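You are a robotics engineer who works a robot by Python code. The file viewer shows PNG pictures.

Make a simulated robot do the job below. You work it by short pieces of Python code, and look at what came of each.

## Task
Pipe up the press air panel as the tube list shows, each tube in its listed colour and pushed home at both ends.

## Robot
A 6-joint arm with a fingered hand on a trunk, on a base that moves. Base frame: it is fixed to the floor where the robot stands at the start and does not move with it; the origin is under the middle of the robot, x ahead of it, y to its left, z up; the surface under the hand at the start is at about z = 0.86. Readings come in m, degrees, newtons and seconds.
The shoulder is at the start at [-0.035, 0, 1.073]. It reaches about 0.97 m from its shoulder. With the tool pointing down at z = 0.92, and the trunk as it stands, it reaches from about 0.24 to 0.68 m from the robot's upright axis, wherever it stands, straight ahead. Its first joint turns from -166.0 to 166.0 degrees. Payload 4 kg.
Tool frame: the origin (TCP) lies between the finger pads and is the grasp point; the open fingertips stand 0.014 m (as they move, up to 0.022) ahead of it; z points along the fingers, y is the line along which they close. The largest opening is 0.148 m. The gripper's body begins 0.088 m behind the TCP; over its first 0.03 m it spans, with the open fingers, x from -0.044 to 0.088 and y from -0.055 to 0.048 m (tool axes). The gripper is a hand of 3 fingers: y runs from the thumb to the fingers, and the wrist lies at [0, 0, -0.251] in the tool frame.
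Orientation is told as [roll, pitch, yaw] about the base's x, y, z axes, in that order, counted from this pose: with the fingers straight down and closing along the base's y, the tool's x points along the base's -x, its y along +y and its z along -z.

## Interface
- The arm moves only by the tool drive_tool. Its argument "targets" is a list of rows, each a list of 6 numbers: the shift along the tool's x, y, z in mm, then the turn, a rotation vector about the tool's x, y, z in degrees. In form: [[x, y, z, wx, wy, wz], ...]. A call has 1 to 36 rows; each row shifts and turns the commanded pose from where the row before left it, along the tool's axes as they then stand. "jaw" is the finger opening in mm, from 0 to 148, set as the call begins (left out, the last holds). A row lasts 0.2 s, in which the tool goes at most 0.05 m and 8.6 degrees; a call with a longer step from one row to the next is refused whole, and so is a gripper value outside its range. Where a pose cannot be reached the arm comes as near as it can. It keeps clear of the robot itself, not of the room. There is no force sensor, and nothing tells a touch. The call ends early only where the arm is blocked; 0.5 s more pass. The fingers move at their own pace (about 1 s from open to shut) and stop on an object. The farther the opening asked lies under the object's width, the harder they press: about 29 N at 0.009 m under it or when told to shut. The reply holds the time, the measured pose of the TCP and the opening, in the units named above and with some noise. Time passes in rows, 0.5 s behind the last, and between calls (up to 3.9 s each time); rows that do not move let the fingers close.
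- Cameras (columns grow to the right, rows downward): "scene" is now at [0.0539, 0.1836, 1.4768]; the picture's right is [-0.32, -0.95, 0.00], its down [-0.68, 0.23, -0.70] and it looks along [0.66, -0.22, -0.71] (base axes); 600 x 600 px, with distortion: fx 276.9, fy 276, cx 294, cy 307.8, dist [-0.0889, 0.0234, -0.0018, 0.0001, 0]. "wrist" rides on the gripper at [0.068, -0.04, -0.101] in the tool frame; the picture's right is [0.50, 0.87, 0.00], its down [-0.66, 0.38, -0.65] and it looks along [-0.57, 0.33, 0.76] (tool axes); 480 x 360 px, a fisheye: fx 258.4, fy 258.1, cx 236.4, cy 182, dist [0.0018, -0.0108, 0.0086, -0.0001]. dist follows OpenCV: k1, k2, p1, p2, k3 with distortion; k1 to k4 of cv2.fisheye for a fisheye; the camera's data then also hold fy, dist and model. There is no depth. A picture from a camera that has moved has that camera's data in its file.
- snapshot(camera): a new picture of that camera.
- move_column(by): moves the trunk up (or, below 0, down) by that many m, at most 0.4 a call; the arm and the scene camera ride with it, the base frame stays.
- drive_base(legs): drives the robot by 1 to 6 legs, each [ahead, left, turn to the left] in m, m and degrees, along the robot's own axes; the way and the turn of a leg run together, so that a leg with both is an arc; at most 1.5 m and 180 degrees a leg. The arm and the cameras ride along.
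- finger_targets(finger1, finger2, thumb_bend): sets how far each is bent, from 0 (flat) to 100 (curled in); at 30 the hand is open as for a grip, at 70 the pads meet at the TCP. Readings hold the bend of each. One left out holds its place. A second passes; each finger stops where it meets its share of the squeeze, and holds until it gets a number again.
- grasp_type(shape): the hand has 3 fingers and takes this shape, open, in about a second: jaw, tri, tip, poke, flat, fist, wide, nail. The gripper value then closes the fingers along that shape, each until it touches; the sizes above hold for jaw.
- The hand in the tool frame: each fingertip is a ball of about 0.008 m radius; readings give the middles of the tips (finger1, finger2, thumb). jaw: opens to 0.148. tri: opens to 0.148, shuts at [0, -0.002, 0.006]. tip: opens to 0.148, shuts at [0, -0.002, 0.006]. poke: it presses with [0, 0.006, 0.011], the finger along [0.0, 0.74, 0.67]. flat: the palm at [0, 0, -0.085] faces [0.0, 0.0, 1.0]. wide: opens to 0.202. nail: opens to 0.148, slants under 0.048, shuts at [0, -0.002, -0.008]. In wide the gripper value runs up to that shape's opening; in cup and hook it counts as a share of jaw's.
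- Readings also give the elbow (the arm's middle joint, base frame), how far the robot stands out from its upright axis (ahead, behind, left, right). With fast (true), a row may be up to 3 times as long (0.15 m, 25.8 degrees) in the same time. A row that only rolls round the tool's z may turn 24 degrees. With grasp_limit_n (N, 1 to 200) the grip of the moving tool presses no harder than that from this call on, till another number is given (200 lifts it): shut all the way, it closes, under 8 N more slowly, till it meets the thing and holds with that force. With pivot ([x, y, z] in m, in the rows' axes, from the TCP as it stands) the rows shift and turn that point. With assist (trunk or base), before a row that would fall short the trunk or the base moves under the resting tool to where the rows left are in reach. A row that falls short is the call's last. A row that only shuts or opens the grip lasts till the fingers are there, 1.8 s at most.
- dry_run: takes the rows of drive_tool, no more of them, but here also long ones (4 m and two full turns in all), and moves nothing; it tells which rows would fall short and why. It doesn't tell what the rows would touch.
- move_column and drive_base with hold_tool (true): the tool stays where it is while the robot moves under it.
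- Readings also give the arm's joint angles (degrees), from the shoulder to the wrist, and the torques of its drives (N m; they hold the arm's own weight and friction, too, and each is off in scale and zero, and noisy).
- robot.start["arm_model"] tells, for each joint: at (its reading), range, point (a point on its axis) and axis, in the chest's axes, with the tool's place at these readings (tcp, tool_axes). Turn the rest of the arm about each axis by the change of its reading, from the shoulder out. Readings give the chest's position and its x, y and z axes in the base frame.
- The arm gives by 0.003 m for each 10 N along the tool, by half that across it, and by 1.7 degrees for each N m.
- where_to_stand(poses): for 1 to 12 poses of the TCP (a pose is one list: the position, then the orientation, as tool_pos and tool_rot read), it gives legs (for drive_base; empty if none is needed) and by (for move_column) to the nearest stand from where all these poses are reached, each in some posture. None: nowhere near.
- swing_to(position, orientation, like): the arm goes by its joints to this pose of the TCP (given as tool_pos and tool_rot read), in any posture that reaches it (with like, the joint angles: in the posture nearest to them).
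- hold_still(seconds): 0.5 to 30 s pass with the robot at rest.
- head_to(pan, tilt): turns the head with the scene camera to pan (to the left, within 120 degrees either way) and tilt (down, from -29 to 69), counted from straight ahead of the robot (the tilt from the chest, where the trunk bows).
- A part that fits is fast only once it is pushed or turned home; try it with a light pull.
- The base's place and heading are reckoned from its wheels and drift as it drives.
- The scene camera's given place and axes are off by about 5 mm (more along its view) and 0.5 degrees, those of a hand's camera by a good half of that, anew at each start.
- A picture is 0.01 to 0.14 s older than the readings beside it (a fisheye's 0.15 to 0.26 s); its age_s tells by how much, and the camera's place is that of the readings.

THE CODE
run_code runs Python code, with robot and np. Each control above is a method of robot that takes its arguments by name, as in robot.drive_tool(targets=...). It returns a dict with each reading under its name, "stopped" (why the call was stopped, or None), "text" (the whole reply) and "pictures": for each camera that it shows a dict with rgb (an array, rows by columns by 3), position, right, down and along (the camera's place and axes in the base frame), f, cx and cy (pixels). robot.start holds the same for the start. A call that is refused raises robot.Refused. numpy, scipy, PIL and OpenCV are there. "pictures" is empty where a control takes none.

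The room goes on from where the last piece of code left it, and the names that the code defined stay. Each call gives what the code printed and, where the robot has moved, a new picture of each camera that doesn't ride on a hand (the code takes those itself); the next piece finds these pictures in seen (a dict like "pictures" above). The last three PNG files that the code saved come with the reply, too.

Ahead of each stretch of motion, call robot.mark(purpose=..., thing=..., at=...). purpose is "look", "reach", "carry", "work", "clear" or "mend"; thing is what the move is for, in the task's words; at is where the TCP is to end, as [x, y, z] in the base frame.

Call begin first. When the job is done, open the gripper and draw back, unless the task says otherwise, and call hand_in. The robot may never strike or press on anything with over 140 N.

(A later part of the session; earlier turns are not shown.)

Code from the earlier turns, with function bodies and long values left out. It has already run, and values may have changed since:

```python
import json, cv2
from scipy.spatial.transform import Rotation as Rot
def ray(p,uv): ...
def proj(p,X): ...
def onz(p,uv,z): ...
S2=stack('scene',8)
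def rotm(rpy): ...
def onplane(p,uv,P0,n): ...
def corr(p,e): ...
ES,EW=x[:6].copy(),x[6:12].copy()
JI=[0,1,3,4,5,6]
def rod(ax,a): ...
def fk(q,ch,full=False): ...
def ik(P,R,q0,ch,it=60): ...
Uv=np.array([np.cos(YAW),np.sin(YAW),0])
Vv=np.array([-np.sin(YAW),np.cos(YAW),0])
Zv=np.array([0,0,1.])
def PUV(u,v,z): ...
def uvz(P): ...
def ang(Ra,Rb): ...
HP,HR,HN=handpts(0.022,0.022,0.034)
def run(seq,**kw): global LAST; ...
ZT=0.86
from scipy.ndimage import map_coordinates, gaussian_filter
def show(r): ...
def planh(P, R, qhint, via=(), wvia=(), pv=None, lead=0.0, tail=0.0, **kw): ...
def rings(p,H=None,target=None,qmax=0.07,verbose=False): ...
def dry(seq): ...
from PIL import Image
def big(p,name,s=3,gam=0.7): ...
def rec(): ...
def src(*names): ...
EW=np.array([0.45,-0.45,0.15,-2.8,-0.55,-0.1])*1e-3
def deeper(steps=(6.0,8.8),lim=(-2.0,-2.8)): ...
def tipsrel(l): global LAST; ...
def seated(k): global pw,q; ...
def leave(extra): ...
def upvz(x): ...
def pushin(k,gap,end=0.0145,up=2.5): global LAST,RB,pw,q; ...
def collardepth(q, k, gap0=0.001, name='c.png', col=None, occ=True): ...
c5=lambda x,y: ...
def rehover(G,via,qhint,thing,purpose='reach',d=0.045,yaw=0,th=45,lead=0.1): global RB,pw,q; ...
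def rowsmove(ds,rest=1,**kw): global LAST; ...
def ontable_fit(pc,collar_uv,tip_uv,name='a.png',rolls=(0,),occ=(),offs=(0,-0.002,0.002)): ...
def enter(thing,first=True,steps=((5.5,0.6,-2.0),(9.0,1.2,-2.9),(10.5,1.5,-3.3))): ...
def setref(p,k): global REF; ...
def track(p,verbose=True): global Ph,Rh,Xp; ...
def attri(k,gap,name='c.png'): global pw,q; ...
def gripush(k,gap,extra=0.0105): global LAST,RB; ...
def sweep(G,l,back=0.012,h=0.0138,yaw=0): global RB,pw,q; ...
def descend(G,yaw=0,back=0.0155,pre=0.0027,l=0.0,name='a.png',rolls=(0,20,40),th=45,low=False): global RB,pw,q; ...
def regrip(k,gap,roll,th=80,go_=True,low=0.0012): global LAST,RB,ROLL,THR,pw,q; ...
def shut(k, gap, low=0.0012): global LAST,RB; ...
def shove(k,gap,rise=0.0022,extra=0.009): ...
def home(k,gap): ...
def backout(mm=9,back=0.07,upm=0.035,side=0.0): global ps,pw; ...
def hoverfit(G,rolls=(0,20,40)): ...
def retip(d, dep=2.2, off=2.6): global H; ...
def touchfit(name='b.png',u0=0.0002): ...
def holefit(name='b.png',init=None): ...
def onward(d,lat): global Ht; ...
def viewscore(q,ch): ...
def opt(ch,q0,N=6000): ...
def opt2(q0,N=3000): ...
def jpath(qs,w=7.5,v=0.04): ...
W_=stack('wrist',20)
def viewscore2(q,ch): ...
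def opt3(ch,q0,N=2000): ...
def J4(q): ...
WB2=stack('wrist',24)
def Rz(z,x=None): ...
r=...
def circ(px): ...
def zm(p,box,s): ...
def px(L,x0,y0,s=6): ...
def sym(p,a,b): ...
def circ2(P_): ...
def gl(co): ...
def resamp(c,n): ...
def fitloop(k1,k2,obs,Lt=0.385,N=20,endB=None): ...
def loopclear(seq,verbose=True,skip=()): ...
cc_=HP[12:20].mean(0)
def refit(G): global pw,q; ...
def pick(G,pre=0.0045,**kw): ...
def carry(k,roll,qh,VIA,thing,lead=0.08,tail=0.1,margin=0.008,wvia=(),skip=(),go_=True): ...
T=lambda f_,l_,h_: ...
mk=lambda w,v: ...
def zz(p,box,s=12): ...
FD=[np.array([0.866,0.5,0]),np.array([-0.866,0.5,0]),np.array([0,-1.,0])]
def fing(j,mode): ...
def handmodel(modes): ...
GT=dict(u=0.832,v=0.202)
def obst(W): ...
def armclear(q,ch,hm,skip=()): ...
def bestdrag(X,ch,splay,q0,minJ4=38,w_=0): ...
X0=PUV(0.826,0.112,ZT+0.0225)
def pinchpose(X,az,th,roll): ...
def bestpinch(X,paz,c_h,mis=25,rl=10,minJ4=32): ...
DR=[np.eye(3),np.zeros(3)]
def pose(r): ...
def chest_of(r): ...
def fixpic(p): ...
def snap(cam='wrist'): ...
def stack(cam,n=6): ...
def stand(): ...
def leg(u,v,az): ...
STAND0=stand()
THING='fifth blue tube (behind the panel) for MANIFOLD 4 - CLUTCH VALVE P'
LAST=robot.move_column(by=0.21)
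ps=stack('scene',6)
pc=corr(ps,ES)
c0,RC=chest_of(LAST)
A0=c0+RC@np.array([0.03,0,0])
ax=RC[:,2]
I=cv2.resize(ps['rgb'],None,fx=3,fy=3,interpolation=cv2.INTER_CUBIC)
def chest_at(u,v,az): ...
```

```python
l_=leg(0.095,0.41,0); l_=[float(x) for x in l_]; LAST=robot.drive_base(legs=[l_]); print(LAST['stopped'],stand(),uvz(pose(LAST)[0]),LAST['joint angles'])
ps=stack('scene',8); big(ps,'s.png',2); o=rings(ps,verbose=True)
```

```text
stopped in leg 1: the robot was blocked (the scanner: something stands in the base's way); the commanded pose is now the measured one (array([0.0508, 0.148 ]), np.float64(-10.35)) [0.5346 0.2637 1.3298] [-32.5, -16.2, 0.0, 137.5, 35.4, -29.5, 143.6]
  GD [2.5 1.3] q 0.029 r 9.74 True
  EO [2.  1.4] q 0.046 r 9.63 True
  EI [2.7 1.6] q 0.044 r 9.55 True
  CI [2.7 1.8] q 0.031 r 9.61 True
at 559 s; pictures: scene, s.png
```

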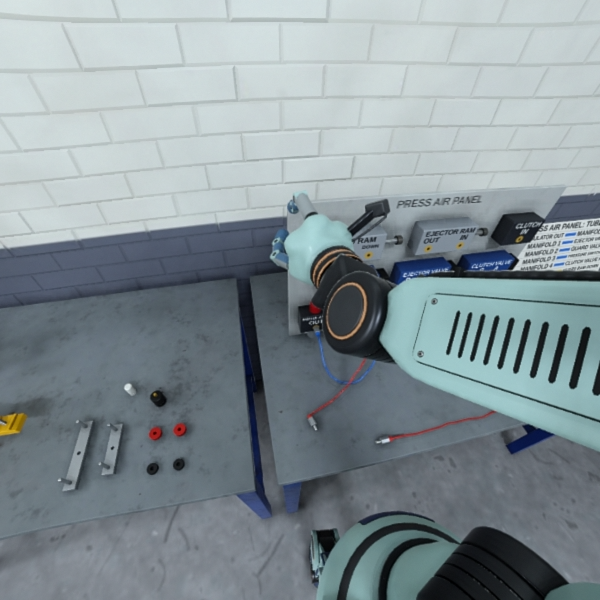

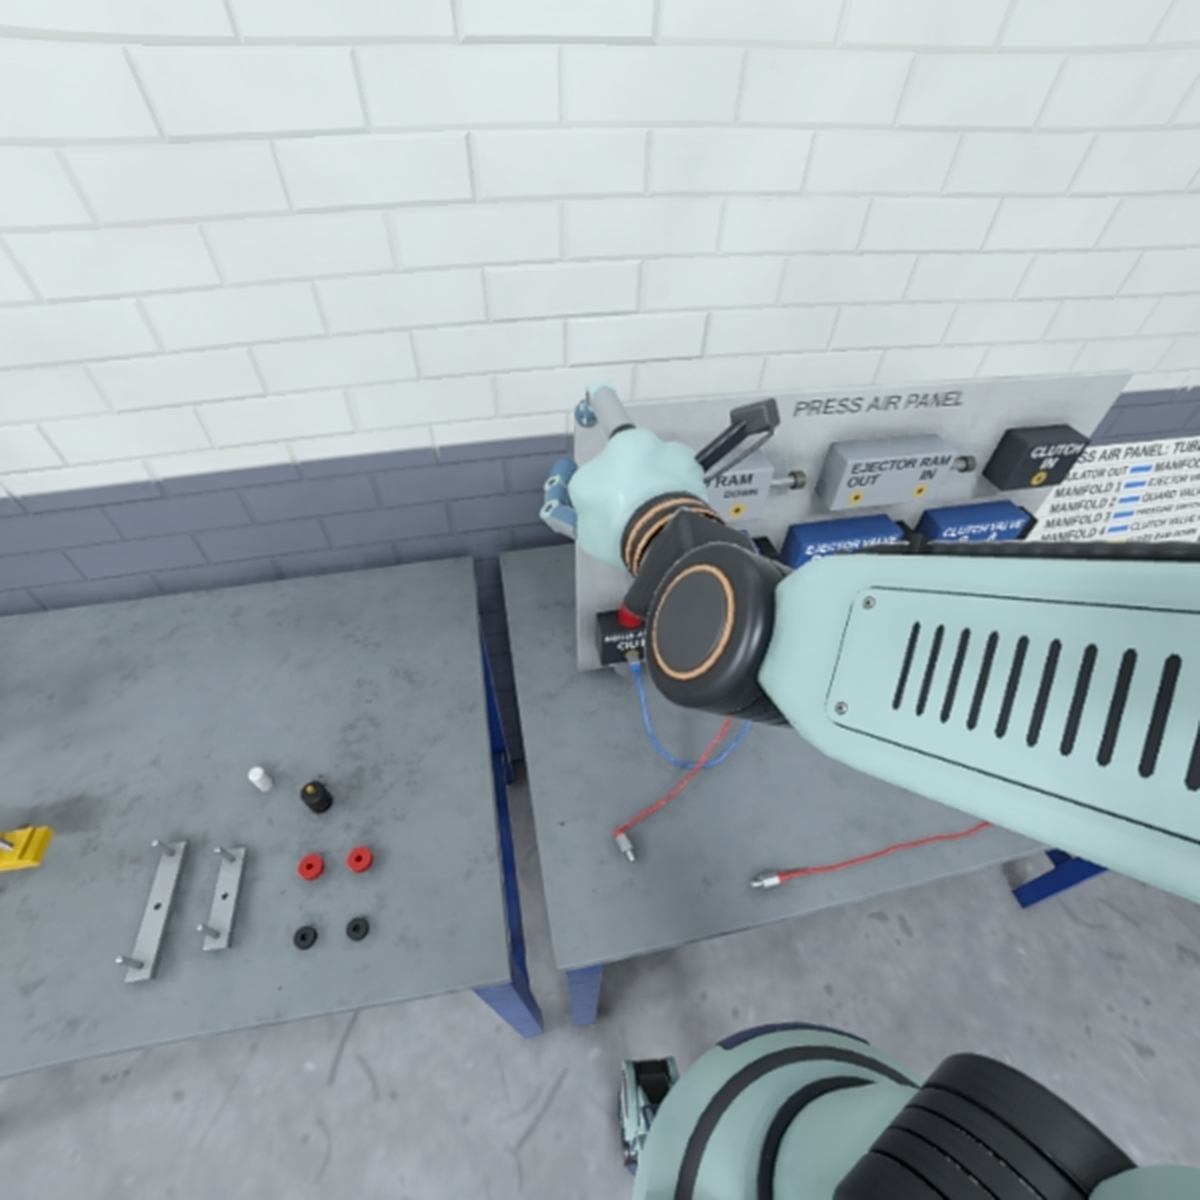

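```python
def chest_at(u,v,az,x=-0.0603,z=0.961,pitch=12.3):
    h=np.arctan2(Uv[1],Uv[0])+np.radians(az); Rb=rod(Zv,h); return PUV(u,v,0)+Rb@np.array([x,0,z]),Rb@rod(np.array([0,1.,0]),np.radians(pitch))
for u0,v0,az in ((0.205,0.725,0),(0.2,0.725,30),(0.19,0.72,0)):
    c_h=chest_at(u0,v0,az)
    for sp in (35,43,55):
        B_=min([bestdrag(X0,c_h,sp,np.array([35+az,60,38,j5,-40,j7]),minJ4=34) for j5,j7 in ((90,10),(70,40))],key=lambda r:r[0]); P,R=fk(B_[1],c_h)
        print((u0,v0,az),sp,B_[1].round(),round(B_[2],3),B_[3],'tcp',uvz(P).round(3),'wrist',uvz(P-R[:,2]*0.251).round(3),'cam',uvz(P+R@cc_).round(2))
```

```text
(0.205, 0.725, 0) 35 [ 33.  60.  34.  97. -24. -22.] 0.009 ('palm', 'gusset') tcp [0.904 0.142 0.934] wrist [0.776 0.35  0.992] cam [0.92 0.26 1.01]
(0.205, 0.725, 0) 43 [ 33.  61.  34.  88. -21. -14.] 0.015 ('f22', 'gusset') tcp [0.916 0.146 0.938] wrist [0.776 0.349 0.985] cam [0.92 0.27 1.01]
(0.205, 0.725, 0) 55 [ 33.  62.  34.  71. -17.  -1.] 0.022 ('palm', 'gusset') tcp [0.933 0.153 0.94 ] wrist [0.773 0.343 0.975] cam [0.92 0.28 1.  ]
(0.2, 0.725, 30) 35 [ 62.  64.  34. 107. -25. -27.] 0.012 ('f22', 'gusset') tcp [0.905 0.139 0.934] wrist [0.784 0.349 0.998] cam [0.92 0.26 1.01]
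(0.2, 0.725, 30) 43 [ 62.  65.  34. 100. -22. -21.] 0.018 ('palm', 'gusset') tcp [0.917 0.142 0.938] wrist [0.783 0.347 0.993] cam [0.92 0.27 1.01]
(0.2, 0.725, 30) 55 [ 62.  65.  34.  85. -17.  -9.] 0.026 ('palm', 'gusset') tcp [0.933 0.147 0.943] wrist [0.779 0.34  0.985] cam [0.93 0.27 1.01]
(0.19, 0.72, 0) 35 [ 32.  61.  34.  92. -22. -18.] 0.005 ('f22', 'gusset') tcp [0.902 0.147 0.934] wrist [0.765 0.35  0.987] cam [0.91 0.27 1.  ]
(0.19, 0.72, 0) 43 [ 32.  61.  34.  82. -19. -11.] 0.01 ('palm', 'gusset') tcp [0.914 0.152 0.935] wrist [0.764 0.349 0.978] cam [0.91 0.28 1.  ]
(0.19, 0.72, 0) 55 [ 33.  63.  34.  59. -17.   7.] 0.017 ('f22', 'gusset') tcp [0.931 0.161 0.936] wrist [0.762 0.344 0.964] cam [0.92 0.29 0.99]
at 559 s; pictures: none, as the robot has not moved
```

```python
def legs(wps):
    (u0,v0),a0=stand(); out=[]
    for u,v,az in wps:
        t=np.radians(az-a0); d=np.array([u-u0,v-v0]); m=np.radians(a0)+t/2; d=np.array([[np.cos(m),np.sin(m)],[-np.sin(m),np.cos(m)]])@d/np.sinc(t/2/np.pi); out.append([round(float(d[0]),4),round(float(d[1]),4),round(float(az-a0),2)]); u0,v0,a0=u,v,az
    return out
L=legs([(-0.028,0.235,-10),(-0.025,0.56,0),(0.09,0.735,20)]); print(L)
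LAST=robot.drive_base(legs=L); print(LAST['stopped'],stand(),uvz(pose(LAST)[0]))
```

```text
[[-0.0929, 0.0717, 0.35], [-0.0254, 0.3244, 10.0], [0.1444, 0.1531, 20.0]]
None (array([0.0969, 0.7455]), np.float64(19.45)) [0.4561 1.0829 1.3287]
at 565 s; pictures: scene
```

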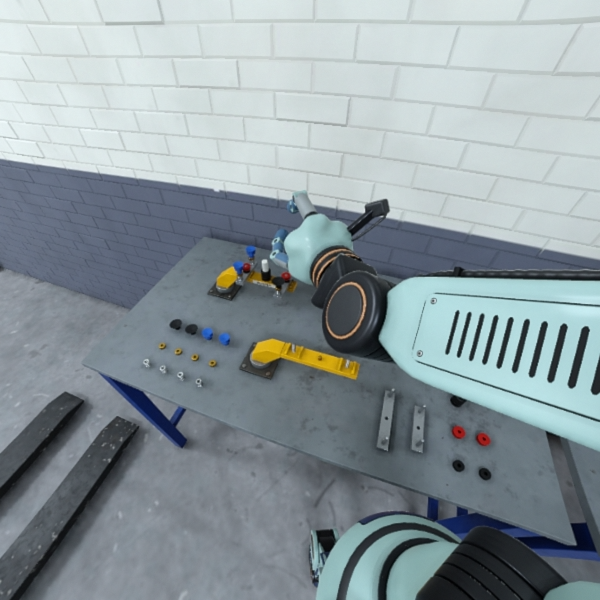

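```python
LAST=robot.move_column(by=-0.208); print(LAST['stopped'],LAST['chest position'],LAST['chest axes'],uvz(pose(LAST)[0]),LAST['joint angles'],stand())
LAST=robot.head_to(pan=-62,tilt=42)
ch=chest_of(LAST); qn=np.array(LAST['joint angles'])[JI]
qpre=np.array([42,15,100,70,-25,10.]); seq=jpath([qpre]); qq=qn.copy(); hm=handmodel(['pinch']*3)
for P,R in seq[::2]+[seq[-1]]:
    qq,e=ik(P,R,qq,ch); print(uvz(P).round(2),uvz(R[:,2]).round(2),qq.round(),round(armclear(qq,ch,hm)[0],3))
print(dry(seq))
```

```text
None [-0.1734, 0.6993, 0.9649] [[0.7851, 0.5819, -0.212], [-0.5954, 0.8034, 0.0], [0.1703, 0.1263, 0.9773]] [0.4554 1.0831 1.1231] [-33.6, -19.6, 0.0, 134.1, 36.1, -31.3, 138.8] (array([0.0969, 0.7458]), np.float64(19.45))
[0.46 1.08 1.12] [ 0.81  0.56 -0.18] [-33. -19. 133.  37. -31. 137.] 0.237
[0.52 1.04 1.11] [ 0.88  0.43 -0.21] [-25. -16. 130.  40. -31. 125.] 0.227
[0.57 0.99 1.1 ] [ 0.93  0.28 -0.24] [-17. -12. 127.  43. -30. 111.] 0.21
[0.62 0.93 1.09] [ 0.95  0.14 -0.27] [-10.  -9. 123.  47. -29.  98.] 0.196
[0.66 0.87 1.08] [ 0.96 -0.01 -0.28] [ -2.  -5. 120.  50. -29.  85.] 0.184
[0.69 0.8  1.07] [ 0.94 -0.15 -0.3 ] [  5.  -2. 117.  53. -28.  73.] 0.176
[0.71 0.73 1.06] [ 0.91 -0.28 -0.31] [ 12.   1. 113.  57. -27.  61.] 0.17
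[0.72 0.65 1.05] [ 0.86 -0.4  -0.32] [ 19.   5. 110.  60. -27.  49.] 0.167
[0.72 0.57 1.05] [ 0.8  -0.51 -0.32] [ 26.   8. 107.  63. -26.  38.] 0.166
[0.71 0.5  1.04] [ 0.73 -0.6  -0.33] [ 32.  11. 104.  66. -26.  26.] 0.167
[0.7  0.42 1.04] [ 0.65 -0.69 -0.33] [ 39.  14. 101.  69. -25.  15.] 0.15
[0.69 0.39 1.04] [ 0.61 -0.72 -0.33] [ 42.  15. 100.  70. -25.  10.] 0.113
[0.69 0.39 1.04] [ 0.61 -0.72 -0.33] [ 42.  15. 100.  70. -25.  10.] 0.113
True
at 570 s; pictures: scene
```

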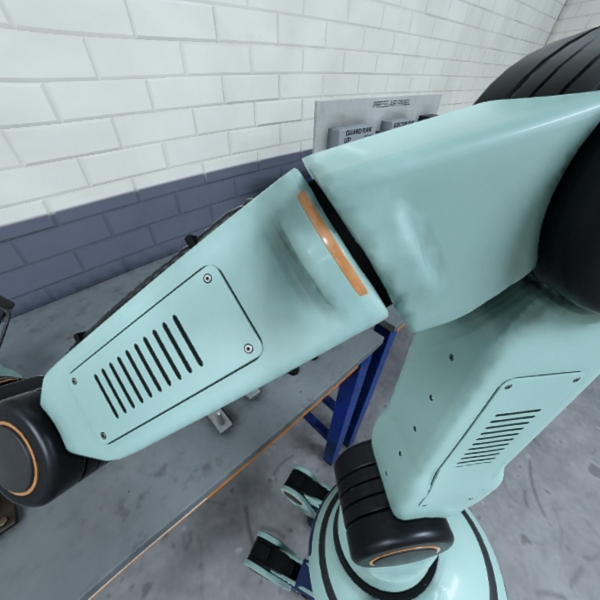

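```python
seq=jpath([np.array([40,10,100,70,-25,10.])],v=0.046); run(seq+[seq[-1]]); ps=stack('scene',10); big(ps,'s.png',2); pw=stack('wrist',6); big(pw,'w.png',2); o=rings(ps,verbose=True); ow=rings(pw,verbose=True)
```

```text
t 574.3 err mm [ 0.8 -0.3  0. ] deg 0.19 q [40.2, 10.0, 0.0, 100.0, 69.8, -24.6, 10.1]
at 574 s; pictures: scene, s.png, w.png
```

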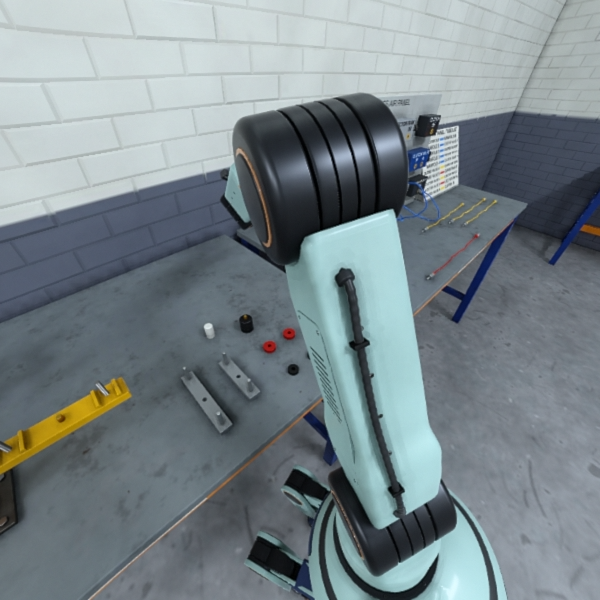

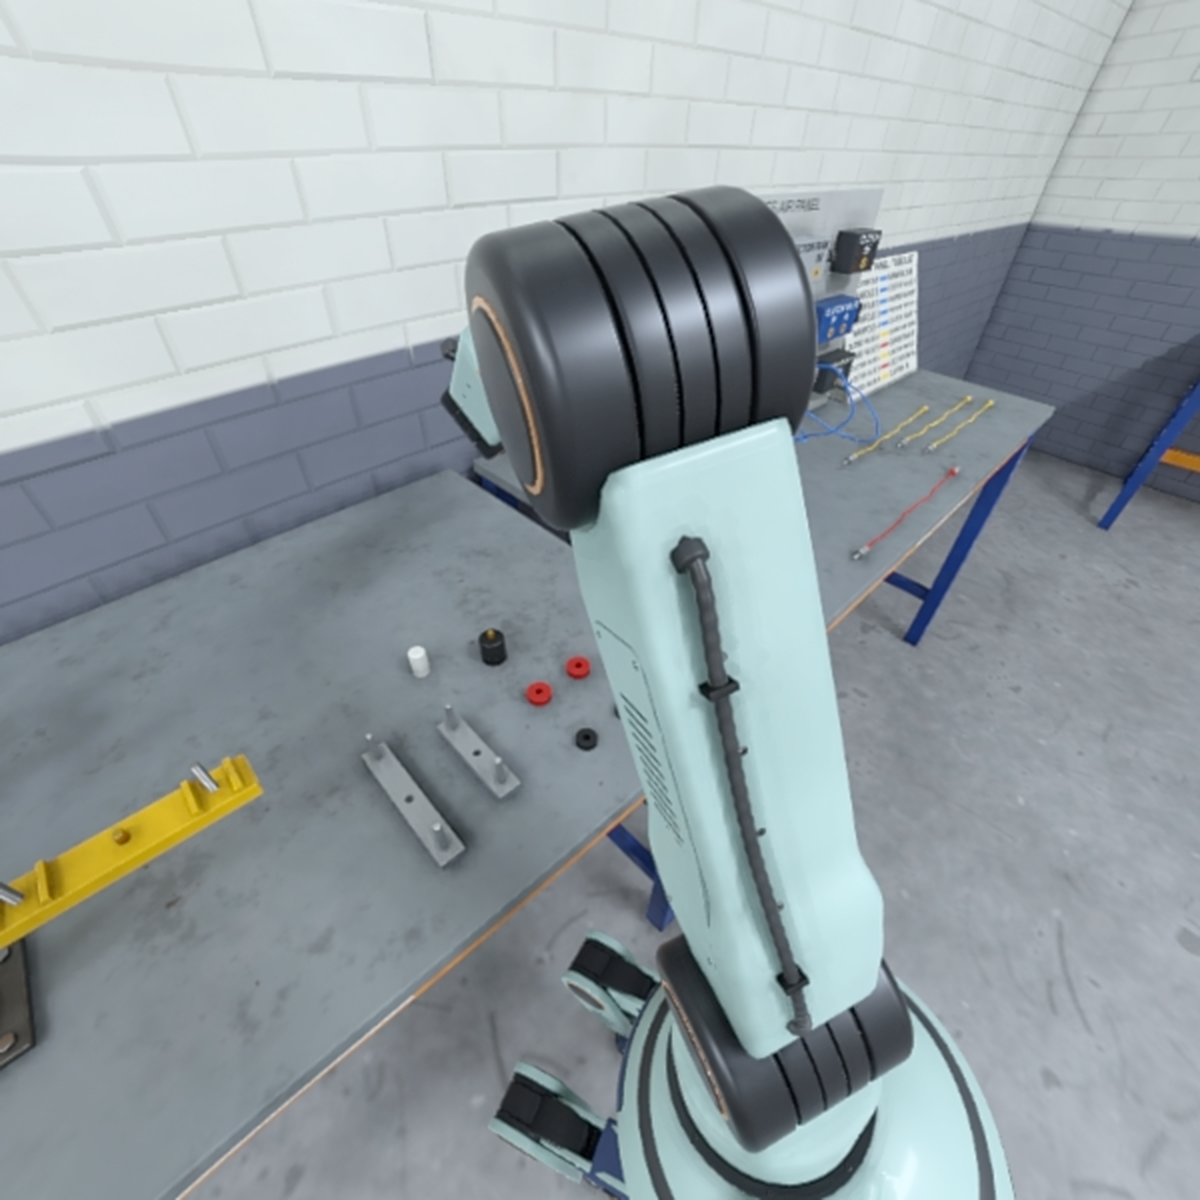

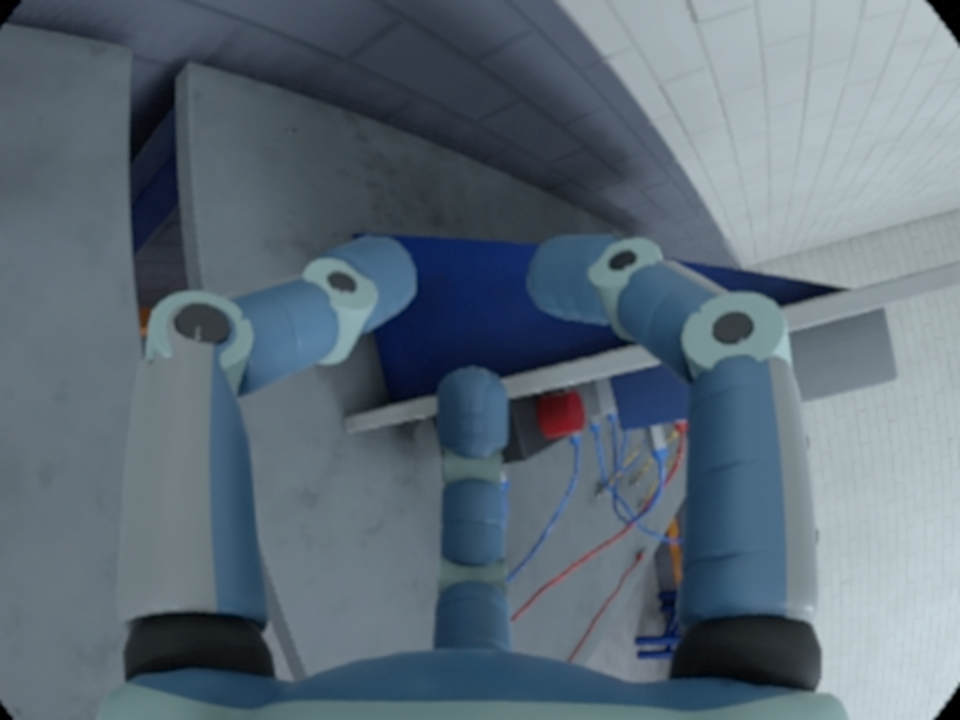

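```python
pc=corr(ps,ES); pcw=corr(pw,EW); U=lambda X: np.array([uvz(x) for x in X]).round(4)[:,:2].tolist()
print('now wrist: gusset tip, plate corner, bench corner',U(onz(pcw,np.array([(355,234),(346,431),(188,62)])/2,ZT)))
print('before   :',U(onz(corr(W_,EW),np.array([(595,558),(418,915),(452,132)])/3,ZT)))
print('now scene rings/discs',U(onz(pc,np.array([(578,664),(539,691),(586,737)])/2,ZT+0.008)))
print('before',U(onz(corr(S2,ES),np.array([(339,595),(296,590),(272,647)])/2,ZT+0.008)))
print('front edge',U(onz(pc,np.array([(150,1195),(400,985),(640,790),(830,618),(1053,408)])/2,ZT)))
print('front edge before',U(onz(corr(S2,ES),np.array([(20,673),(430,738),(1190,825)])/2,ZT)))
print('leg',U(onz(pc,np.array([(660,930)])/2,0)))
c0,RC=chest_of(LAST); A0=c0+RC@np.array([0.03,0,0]); ax=RC[:,2]; print('shoulder',uvz(A0))
```

```text
now wrist: gusset tip, plate corner, bench corner [[0.8361, 0.1951], [0.6684, 0.2548], [0.977, 0.3565]]
before   : [[0.8333, 0.1948], [0.6642, 0.2523], [0.9734, 0.3519]]
now scene rings/discs [[0.4253, 0.5727], [0.4239, 0.6343], [0.3401, 0.6372]]
before [[0.4236, 0.5735], [0.4228, 0.6323], [0.341, 0.6296]]
front edge [[0.2642, 1.0895], [0.2646, 0.9065], [0.2596, 0.6368], [0.2623, 0.2576], [0.2684, -0.9237]]
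front edge before [[0.2599, 0.9451], [0.2643, 0.4104], [0.2742, -0.4269]]
leg [[0.2775, 0.4623]]
shoulder [0.0643 0.7293 0.9584]
at 574 s; pictures: none, as the robot has not moved
```

```python
DR[1]=-(Uv*0.003+Vv*0.002)
L=legs([(0.203,0.726,28)]); print(L)
LAST=robot.drive_base(legs=L); print(LAST['stopped'],stand(),uvz(pose(LAST)[0])); c0,RC=chest_of(LAST); print('shoulder',uvz(c0+RC[:,0]*0.03))
pw=stack('wrist',10); big(pw,'w.png',2)
```

```text
[[0.0928, -0.0602, 8.55]]
None (array([0.2009, 0.7189]), np.float64(27.85)) [0.84   0.4884 1.0935]
shoulder [0.1739 0.7037 0.9594]
at 576 s; pictures: scene, w.png
```

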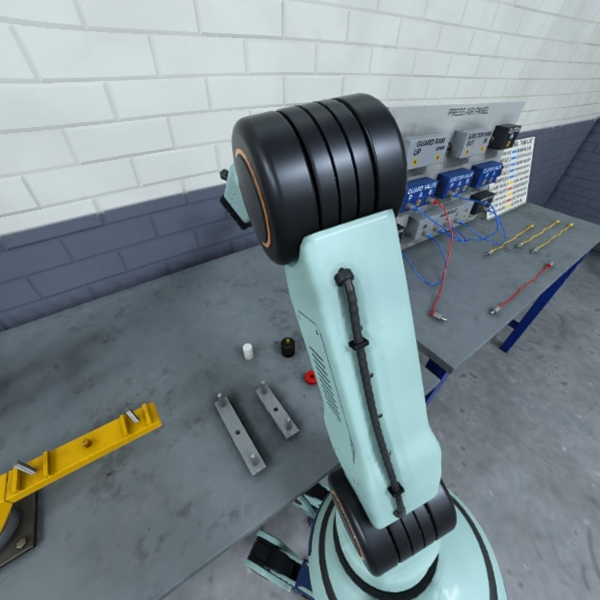

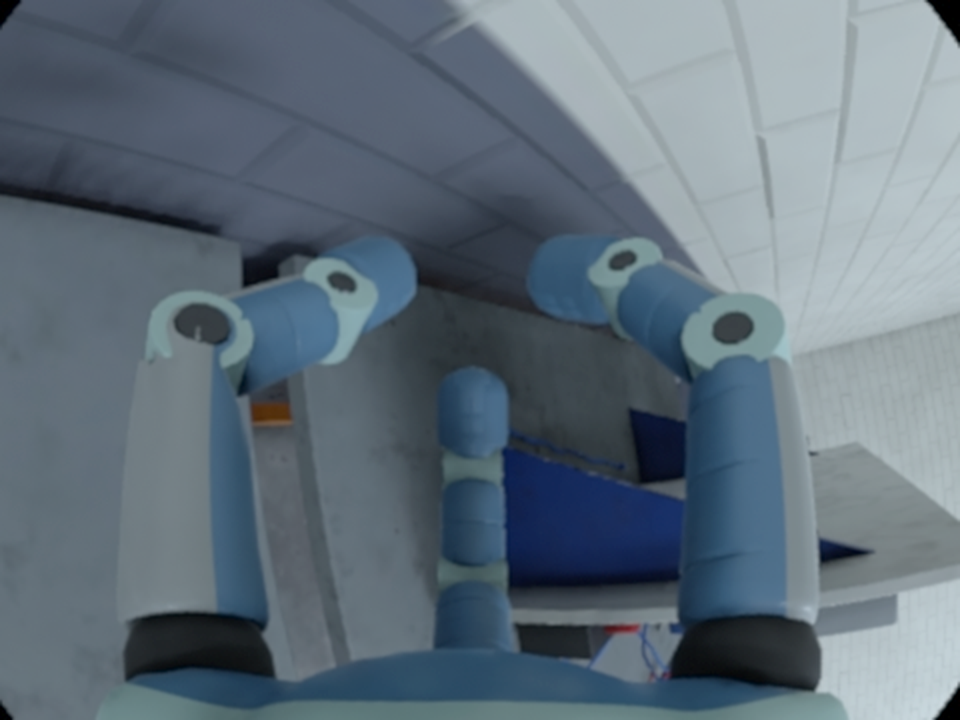

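```python
LAST=robot.finger_targets(finger1=64,finger2=6,thumb_bend=64); show(LAST); pw=stack('wrist',12); big(pw,'w.png',3)
ft=np.array(LAST['fingertips']); r_=ft[1]@FD[1]; print(r_,ft[1][2],np.degrees(np.arctan2(r_-0.036,ft[1][2]+0.091)),np.hypot(r_-0.036,ft[1][2]+0.091))
```

```text
577.3 fingers [64.0, 24.0, 64.0] [[0.0174, 0.009, 0.006], [-0.0784, 0.0457, -0.0016], [0.0008, -0.0193, 0.0054]] 0.0184
0.09074439999999999 -0.0016 31.481363702952038 0.10482990666484444
at 577 s; pictures: scene, w.png
```

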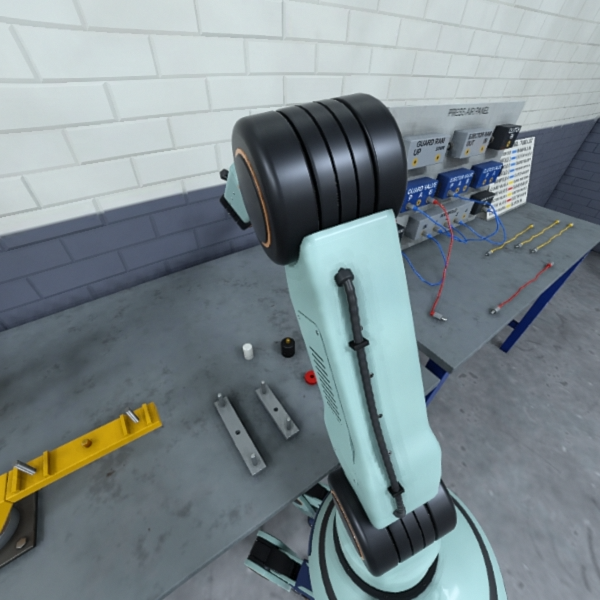

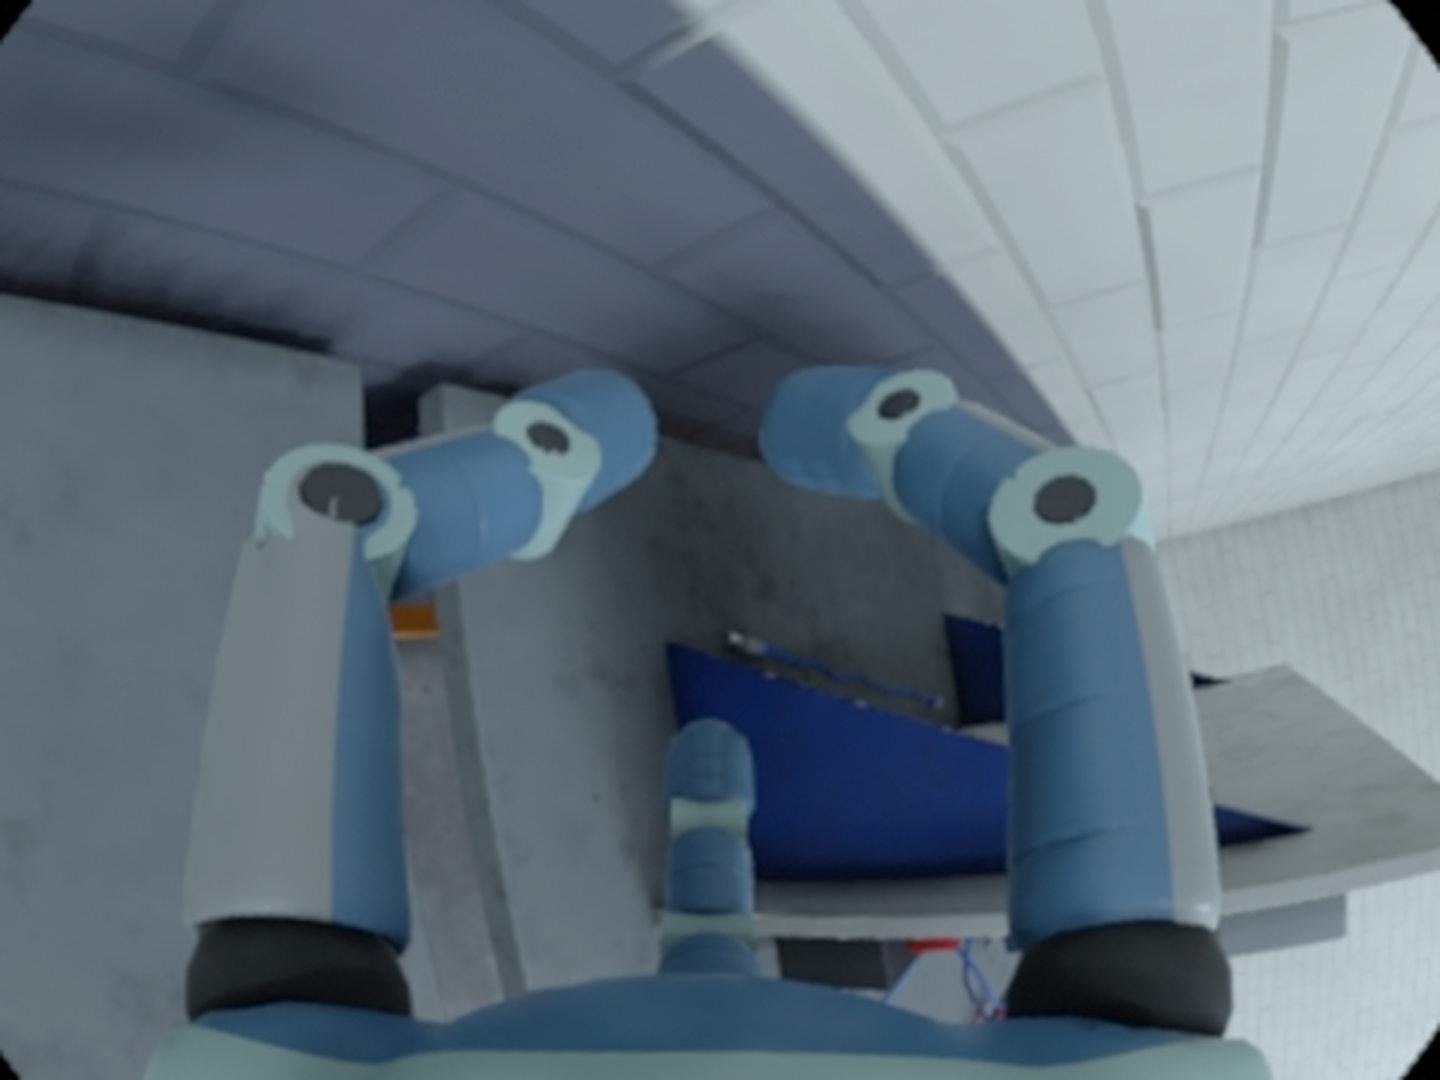

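```python
r=robot.snapshot(camera='wrist'); print(r.get('bend'),r.get('fingertips'),r['time'])
if r.get('bend') and r['bend'][1]>12:
    LAST=robot.finger_targets(finger2=6); show(LAST)
elif r.get('bend'): LAST=r
pw=stack('wrist',12); big(pw,'w.png',2)
ft=np.array(LAST['fingertips']); r_=ft[1]@FD[1]; print(r_,ft[1][2],np.degrees(np.arctan2(r_-0.036,ft[1][2]+0.091)),np.hypot(r_-0.036,ft[1][2]+0.091))
```

```text
Traceback (most recent call last):
  File "code383", line 1, in <module>
    r=robot.snapshot(camera='wrist'); print(r.get('bend'),r.get('fingertips'),r['time'])
                                                                              ~^^^^^^^^
KeyError: 'time'
at 577 s; pictures: none, as the robot has not moved
```

```python
LAST=robot.finger_targets(finger2=6); show(LAST)
pw=stack('wrist',12); big(pw,'w.png',2)
ft=np.array(LAST['fingertips']); r_=ft[1]@FD[1]; print(r_,ft[1][2],np.degrees(np.arctan2(r_-0.036,ft[1][2]+0.091)),np.hypot(r_-0.036,ft[1][2]+0.091))
```

```text
578.2 fingers [64.0, 6.0, 64.0] [[0.0174, 0.009, 0.006], [-0.0937, 0.0539, -0.0107], [0.0008, -0.0193, 0.0054]] 0.0184
0.1080942 -0.0107 41.91783474757361 0.10791507621106515
at 578 s; pictures: scene, w.png
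```

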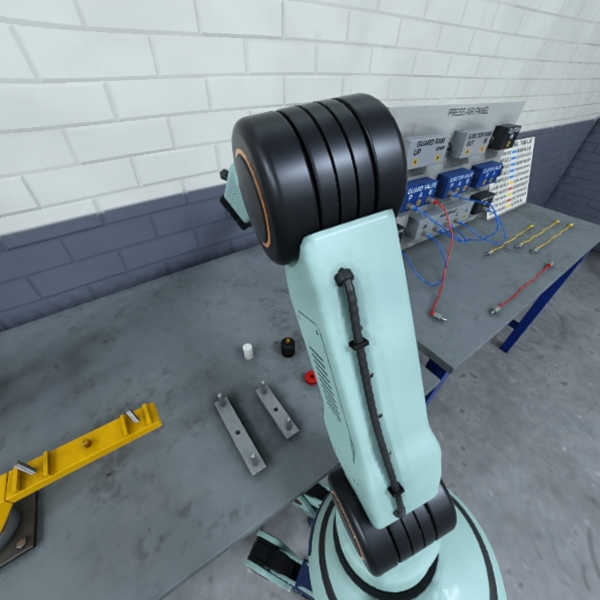

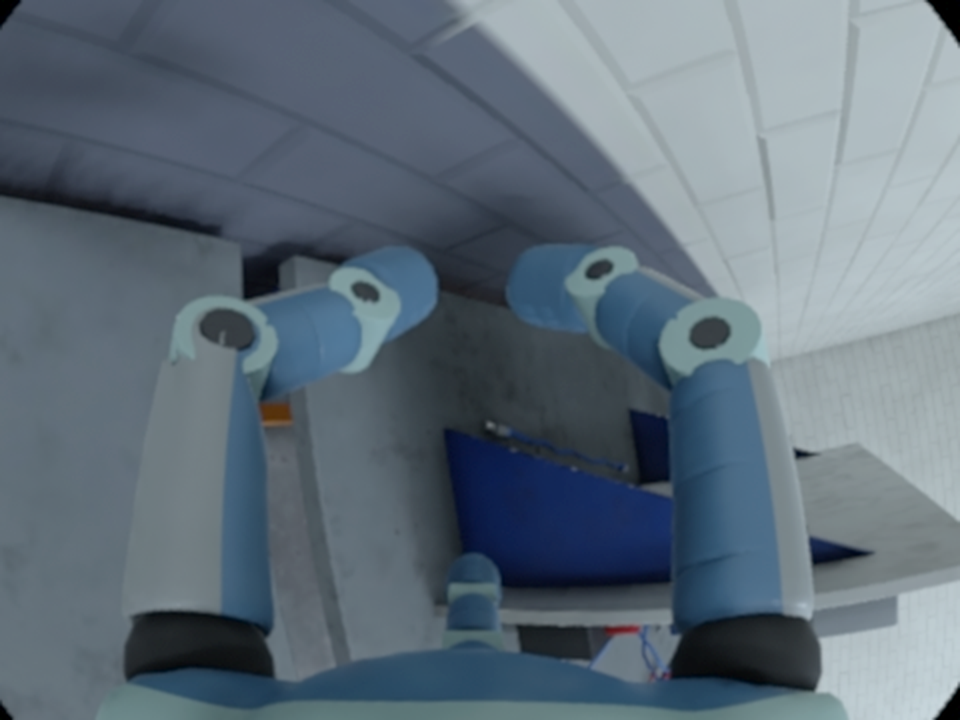

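```python
pw=stack('wrist',24); pcw=corr(pw,EW); Image.fromarray(zz(pw,(205,195,325,255),12)).save('a.png')
print('gusset tip',U(onz(pcw,np.array([(444,429)])/2,ZT)),'plate corner',U(onz(pcw,np.array([(436,606)])/2,ZT)),'gusset foot at plate',U(onz(pcw,np.array([(462,550)])/2,ZT)))
print('hyp',[uvz(x).round(3) for x in onplane(pcw,np.array([(550,461),(670,497),(872,552)])/2,PUV(0.7,0.196,1),Vv)])
print('plug tip, collar',U(onz(pcw,np.array([(490,425),(507,432)])/2,ZT+0.007)))
p2=corr(WB2,EW); print('from above',U(onz(p2,np.array([(22,803),(68,815)])/3,ZT+0.007)))
```

```text
gusset tip [[0.8333, 0.2002]] plate corner [[0.6754, 0.2531]] gusset foot at plate [[0.7154, 0.2023]]
hyp [array([0.79 , 0.196, 0.964]), array([0.747, 0.196, 1.063]), array([0.679, 0.196, 1.217])]
plug tip, collar [[0.8322, 0.129], [0.8224, 0.0963]]
from above [[0.8313, 0.1286], [0.8228, 0.0928]]
at 578 s; pictures: a.png
```

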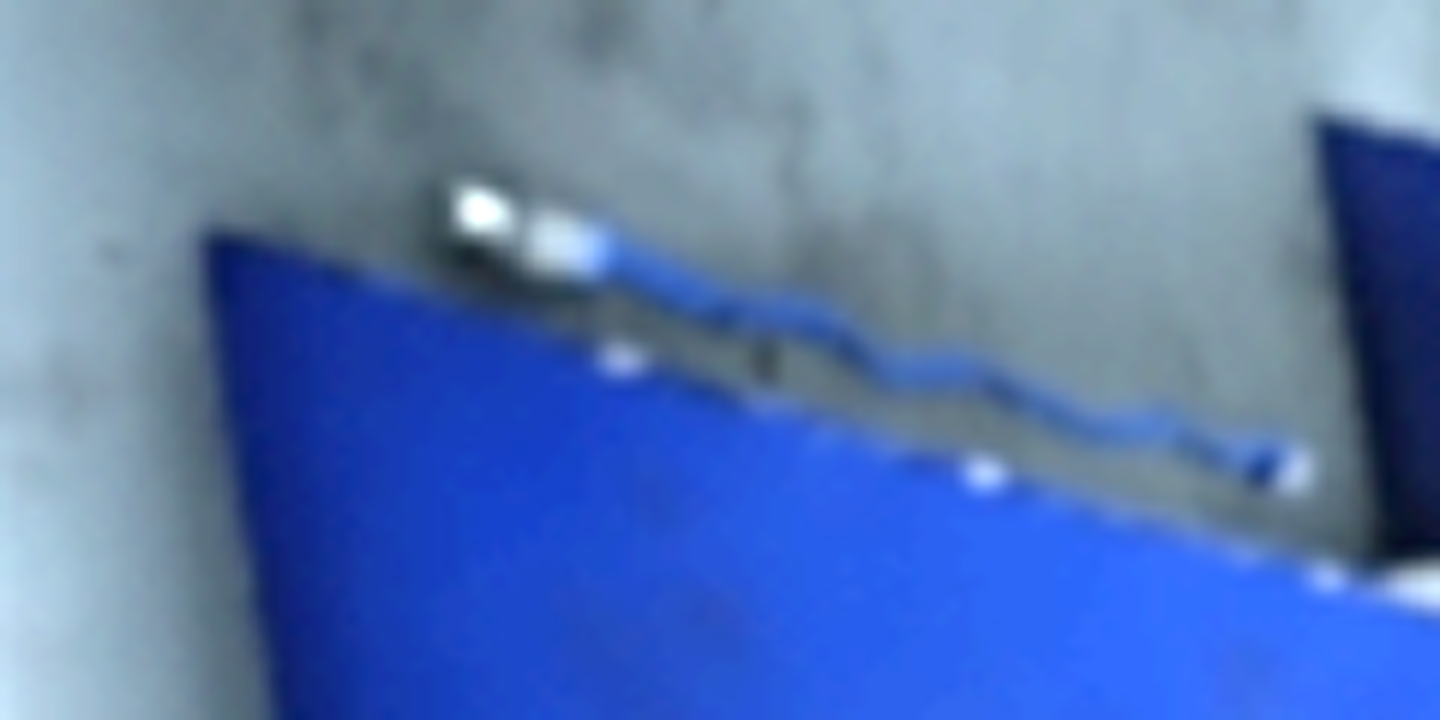

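```python
GT.update(u=0.833,v=0.203); ch=chest_of(LAST); qn=np.array(LAST['joint angles'])[JI]; SP=42; hm=handmodel(['pinch',SP,'pinch']); TIP=np.array(LAST['fingertips'][1])
Pm,Rm=fk(qn,ch); print('model-read',(uvz(Pm-pose(LAST)[0])*1000).round(1),ang(Rm,pose(LAST)[1]))
KEY={}
q0=np.array([62,65,34,100,-22,-21.])
for nm,(u,v,h) in dict(press=(0.8265,0.109,0.0225),above=(0.829,0.112,0.045),over=(0.85,0.20,0.09),d1=(0.838,0.145,0.0225),d2=(0.85,0.18,0.0225),d3=(0.857,0.21,0.0225),d4=(0.86,0.25,0.0225),d5=(0.856,0.30,0.0225)).items():
    B_=bestdrag(PUV(u,v,ZT+h),ch,SP,q0,minJ4=34 if nm in('press','d1') else 38,w_=4e-5); KEY[nm]=B_[1]; P,R=fk(B_[1],ch); print(nm,B_[1].round(),round(B_[2],3),B_[3],'z',uvz(R[:,2]).round(2),'finger',uvz(R@(fing(1,SP)[0][-1]-fing(1,SP)[0][0])/0.1075).round(2))
for X,paz in (((0.86,0.25),80),((0.856,0.30),80),((0.85,0.32),85)):
    print(X,paz,bestpinch(PUV(*X,ZT+0.008),paz,ch,mis=20,rl=3,minJ4=36)[:2])
```

```text
model-read [ 0.3 -1.6  0.6] 0.023123784057938145
press [ 59.  65.  34.  96. -24. -23.] 0.017 ('palm', 'gusset') z [ 0.52 -0.83 -0.21] finger [-0.16 -0.88 -0.45]
above [ 59.  62.  38.  95. -22. -21.] 0.025 ('palm', 'gusset') z [ 0.55 -0.81 -0.21] finger [-0.12 -0.88 -0.46]
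over [ 62.  42.  62. 106.   4. -21.] 0.041 ('f28', 'gusset') z [ 0.79 -0.52 -0.33] finger [ 0.2  -0.7  -0.69]
d1 [ 60.  61.  34. 120. -25. -21.] 0.02 ('f24', 'gusset') z [ 0.51 -0.8  -0.31] finger [-0.06 -0.68 -0.73]
d2 [ 56.  56.  47. 100. -20. -21.] 0.016 ('f28', 'gusset') z [ 0.59 -0.74 -0.31] finger [-0.08 -0.82 -0.56]
d3 [ 56.  49.  58. 100.  -8. -21.] 0.022 ('f28', 'gusset') z [ 0.69 -0.61 -0.39] finger [ 0.04 -0.77 -0.64]
d4 [ 64.  42.  70. 100.  27. -21.] 0.047 ('f18', 'wall') z [ 0.89 -0.18 -0.42] finger [ 0.36 -0.52 -0.77]
d5 [ 58.  37.  76.  85.  20. -21.] 0.045 ('f18', 'wall') z [ 0.82 -0.18 -0.54] finger [ 0.29 -0.63 -0.72]
(0.86, 0.25) 80 [(np.float64(0.03), np.int64(-80), 50, 3, [52.0, 56.0, 40.0, 140.0, -52.0, 79.0], ('th8', 'bench')), (np.float64(0.026), np.int64(-80), 55, -3, [50.0, 59.0, 36.0, 133.0, -56.0, 79.0], ('th8', 'bench'))]
(0.856, 0.3) 80 [(np.float64(0.037), np.int64(-80), 40, 3, [52.0, 53.0, 41.0, 153.0, -57.0, 71.0], ('th8', 'bench')), (np.float64(0.034), np.int64(-85), 45, 3, [49.0, 55.0, 39.0, 145.0, -60.0, 81.0], ('th8', 'bench'))]
(0.85, 0.32) 85 [(np.float64(0.041), np.int64(-80), 35, 3, [52.0, 52.0, 42.0, 158.0, -59.0, 68.0], ('th8', 'bench')), (np.float64(0.041), np.int64(-75), 35, -3, [51.0, 54.0, 36.0, 158.0, -64.0, 60.0], ('th8', 'bench'))]
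at 578 s; pictures: none, as the robot has not moved
```

```python
def rep(seq,hm,skip=('f26','f27','f28'),k=1):
    qq=np.array(LAST['joint angles'])[JI]; ch=chest_of(LAST); m=9
    for i,(P,R) in enumerate(seq):
        qq,e=ik(P,R,qq,ch); c,who=armclear(qq,ch,hm,skip); m=min(m,c)
        if i%k==0 or i==len(seq)-1: print(uvz(P+R@TIP).round(3),qq.round(),round(c,3),who,'' if e<1e-3 else 'IKERR')
    return m
RD=fk(KEY['press'],ch)[1]; RD=Rot.from_rotvec(0.5*Rot.from_matrix(fk(KEY['d1'],ch)[1]@RD.T).as_rotvec()).as_matrix()@RD
tp=lambda u,v,h,R=None: (PUV(u,v,ZT+h)-(RD if R is None else R)@TIP,RD if R is None else R)
print('drag'); rep([tp(*x) for x in ((0.829,0.112,0.045),(0.8265,0.109,0.0225),(0.838,0.145,0.0225),(0.85,0.18,0.0225),(0.857,0.21,0.0225),(0.859,0.25,0.0225),(0.855,0.30,0.0225))],hm)
RD=fk(KEY['press'],ch)[1]
print('drag2'); rep([tp(*x) for x in ((0.829,0.112,0.045),(0.8265,0.109,0.0225),(0.838,0.145,0.0225),(0.85,0.18,0.0225),(0.857,0.21,0.0225),(0.859,0.25,0.0225),(0.855,0.30,0.0225))],hm)
P,R=tp(0.830,0.114,0.045); qa,_=ik(P,R,KEY['press'],ch)
mk=lambda w,v: planh(P,R,qa,via=[PUV(0.82,0.30,0.985),PUV(0.838,0.19,0.95)],pv=TIP,tail=0.3,w=w,v=v*0.7); seq=mk(7.5,0.04); print('approach'); print(rep(seq,hm),dry(seq))
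```

```text
drag
[0.829 0.112 0.906] [ 61.  65.  27. 120. -25. -35.] 0.029 ('palm', 'gusset') 
[0.827 0.109 0.884] [ 61.  65.  30. 113. -24. -28.] 0.018 ('palm', 'gusset') 
[0.838 0.145 0.884] [ 58.  62.  36. 106. -26. -19.] 0.019 ('f25', 'gusset') 
[0.85  0.18  0.884] [ 55.  59.  40. 102. -28. -15.] 0.013 ('cam', 'wall') 
[0.857 0.21  0.884] [ 52.  57.  43.  99. -30. -11.] 0.006 ('cam', 'wall') 
[0.859 0.25  0.884] [ 49.  53.  50.  95. -33.  -5.] 0.004 ('cam', 'wall') 
[0.855 0.3   0.884] [ 45.  49.  58.  91. -37.   2.] 0.008 ('cam', 'wall') 
drag2
[0.829 0.112 0.906] [ 59.  64.  33. 101. -25. -29.] 0.023 ('cam', 'wall') 
[0.827 0.109 0.884] [ 59.  65.  34.  96. -24. -22.] 0.017 ('palm', 'gusset') 
[0.838 0.145 0.884] [ 56.  62.  39.  92. -27. -17.] 0.014 ('cam', 'wall') 
[0.85  0.18  0.884] [ 53.  61.  42.  91. -30. -15.] 0.002 ('cam', 'wall') 
[0.857 0.21  0.884] [ 50.  59.  45.  89. -33. -13.] -0.005 ('cam', 'wall') 
[0.859 0.25  0.884] [ 47.  55.  51.  87. -36.  -9.] -0.007 ('cam', 'wall') 
[0.855 0.3   0.884] [ 43.  51.  59.  84. -40.  -4.] -0.003 ('cam', 'wall') 
approach
[0.766 0.428 1.038] [ 40.  11.  99.  71. -25.   9.] 0.119 ('th8', 'wall') 
[0.775 0.413 1.031] [ 41.  14.  96.  73. -25.   7.] 0.109 ('th8', 'wall') 
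[0.785 0.393 1.022] [ 42.  17.  92.  75. -25.   3.] 0.096 ('th8', 'wall') 
[0.795 0.372 1.013] [ 44.  21.  88.  78. -25.  -0.] 0.084 ('th8', 'wall') 
[0.803 0.35  1.004] [ 45.  25.  84.  81. -25.  -4.] 0.074 ('th8', 'wall') 
[0.811 0.328 0.996] [ 46.  28.  79.  84. -25.  -8.] 0.064 ('th8', 'wall') 
[0.818 0.306 0.987] [ 48.  32.  75.  88. -25. -12.] 0.054 ('cam', 'wall') 
[0.825 0.282 0.979] [ 49.  36.  70.  91. -25. -15.] 0.043 ('cam', 'wall') 
[0.83  0.258 0.972] [ 50.  40.  65.  94. -25. -19.] 0.034 ('cam', 'wall') 
[0.835 0.233 0.965] [ 52.  44.  59.  97. -25. -23.] 0.026 ('cam', 'wall') 
[0.838 0.208 0.957] [ 53.  48.  53. 100. -25. -27.] 0.02 ('cam', 'wall') 
[0.838 0.184 0.947] [ 55.  51.  48. 101. -25. -28.] 0.018 ('cam', 'wall') 
[0.837 0.16  0.935] [ 56.  55.  43. 101. -25. -28.] 0.017 ('cam', 'wall') 
[0.834 0.136 0.921] [ 57.  60.  38. 101. -25. -28.] 0.018 ('cam', 'wall') 
[0.831 0.119 0.91 ] [ 58.  63.  34. 101. -25. -28.] 0.021 ('cam', 'wall') 
[0.83  0.114 0.906] [ 59.  64.  33. 101. -25. -28.] 0.022 ('cam', 'wall') 
0.017227954373221024 True
at 578 s; pictures: scene
```

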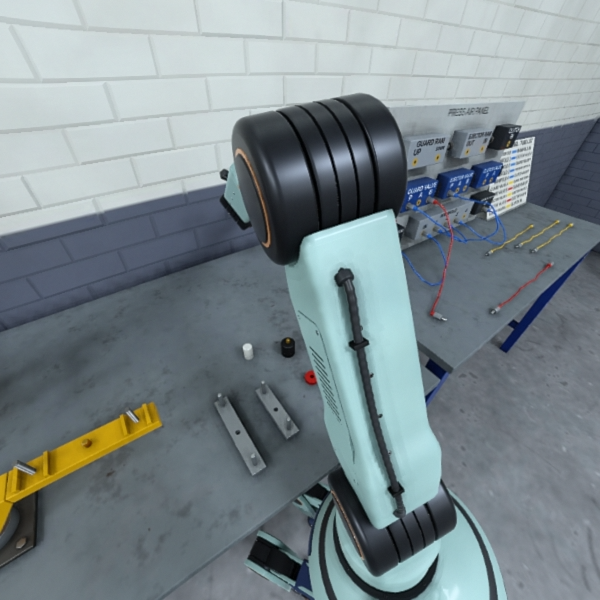

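```python
def edgepts(p,pts,s):
    # refine the dark/bright paint edge along the picture gradient
    g=gaussian_filter(p['rgb'].astype(float).mean(2),0.8); gy,gx=np.gradient(g); out=[]
    for x,y in np.array(pts,float)/s:
        ys,xs=np.mgrid[int(y)-4:int(y)+5,int(x)-4:int(x)+5]; ys=np.clip(ys,0,359); xs=np.clip(xs,0,479); w=(gx[ys,xs]**2+gy[ys,xs]**2)**2; out.append([(w*xs).sum()/w.sum(),(w*ys).sum()/w.sum()])
    return np.array(out)
A_=[];b_=[]
for p_,pts,s_ in ((W_,[(985,25),(1030,170),(1078,320),(1102,415)],3),(pw,[(480,35),(560,115),(640,205),(690,270)],2),(WB2,[(30,412),(150,425),(700,500),(960,535)],3)):
    c_p=corr(p_,EW); D=np.array([uvz(d) for d in ray(c_p,edgepts(p_,pts,s_))]); c=uvz(c_p['position']); sl=D[:,2]/D[:,0]; print(c.round(3),sl.round(3)); A_.append([np.median(sl),-1]); b_.append(np.median(sl)*c[0]-c[2])
print('wall u,z',np.linalg.lstsq(np.array(A_),np.array(b_),rcond=None)[:2])
print('cam box',HP[12:20].round(3).tolist())
```

```text
[0.685 0.433 1.088] [-0.002 -0.008  0.002  0.004]
[0.813 0.593 1.161] [-0.402 -0.4   -0.397 -0.398]
[0.67  0.038 1.464] [-1.143 -1.143 -1.149 -1.125]
wall u,z (array([0.9987, 1.0873]), array([0.]))
cam box [[0.071, -0.053, -0.095], [0.087, -0.062, -0.116], [0.056, -0.044, -0.109], [0.072, -0.054, -0.13], [0.082, -0.034, -0.094], [0.098, -0.043, -0.116], [0.067, -0.025, -0.109], [0.083, -0.035, -0.13]]
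at 578 s; pictures: none, as the robot has not moved
```

```python
_ob=obst
def obst(W):
    D=_ob(W); D[:,3]+=0.012; return D
Rd1=fk(KEY['d1'],ch)[1]; Rp=fk(KEY['press'],ch)[1]; RDf=lambda f: Rot.from_rotvec(f*Rot.from_matrix(Rd1@Rp.T).as_rotvec()).as_matrix()@Rp
RD=RDf(0.15); P,R=tp(0.831,0.118,0.042); qa,_=ik(P,R,KEY['press'],ch)
mk=lambda w,v: planh(P,R,qa,via=[PUV(0.815,0.30,0.985),PUV(0.835,0.19,0.948)],pv=TIP,tail=0.3,w=w,v=v*0.65); seq=mk(7.5,0.04); m=rep(seq,hm,k=4); print(m)
if m>0.018 and dry(seq):
    robot.mark(purpose='reach',thing=THING,at=tp(0.8265,0.109,0.0225)[0].tolist()); run(seq+[seq[-1]]*2); RB=LAST
    pw=stack('wrist',16); big(pw,'w.png',2); print(uvz(pose(LAST)[0]+pose(LAST)[1]@TIP))
```

```text
[0.766 0.428 1.038] [ 40.  11.  99.  71. -25.   9.] 0.132 ('th8', 'wall') 
[0.797 0.356 1.007] [ 45.  23.  85.  82. -25.  -3.] 0.092 ('th8', 'wall') 
[0.822 0.272 0.976] [ 50.  37.  68.  95. -25. -17.] 0.055 ('cam', 'wall') 
[0.835 0.182 0.944] [ 55.  52.  47. 105. -25. -28.] 0.025 ('f28', 'gusset') 
[0.831 0.118 0.903] [ 59.  64.  32. 105. -25. -28.] 0.027 ('f23', 'gusset') 
0.025490066833696916
t 582.1 err mm [-0.3  0.2 -0.5] deg 0.19 q [58.9, 64.1, 0.0, 31.9, 105.4, -25.0, -28.9]
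[0.8307 0.1181 0.903 ]
at 582 s; pictures: scene, w.png
```

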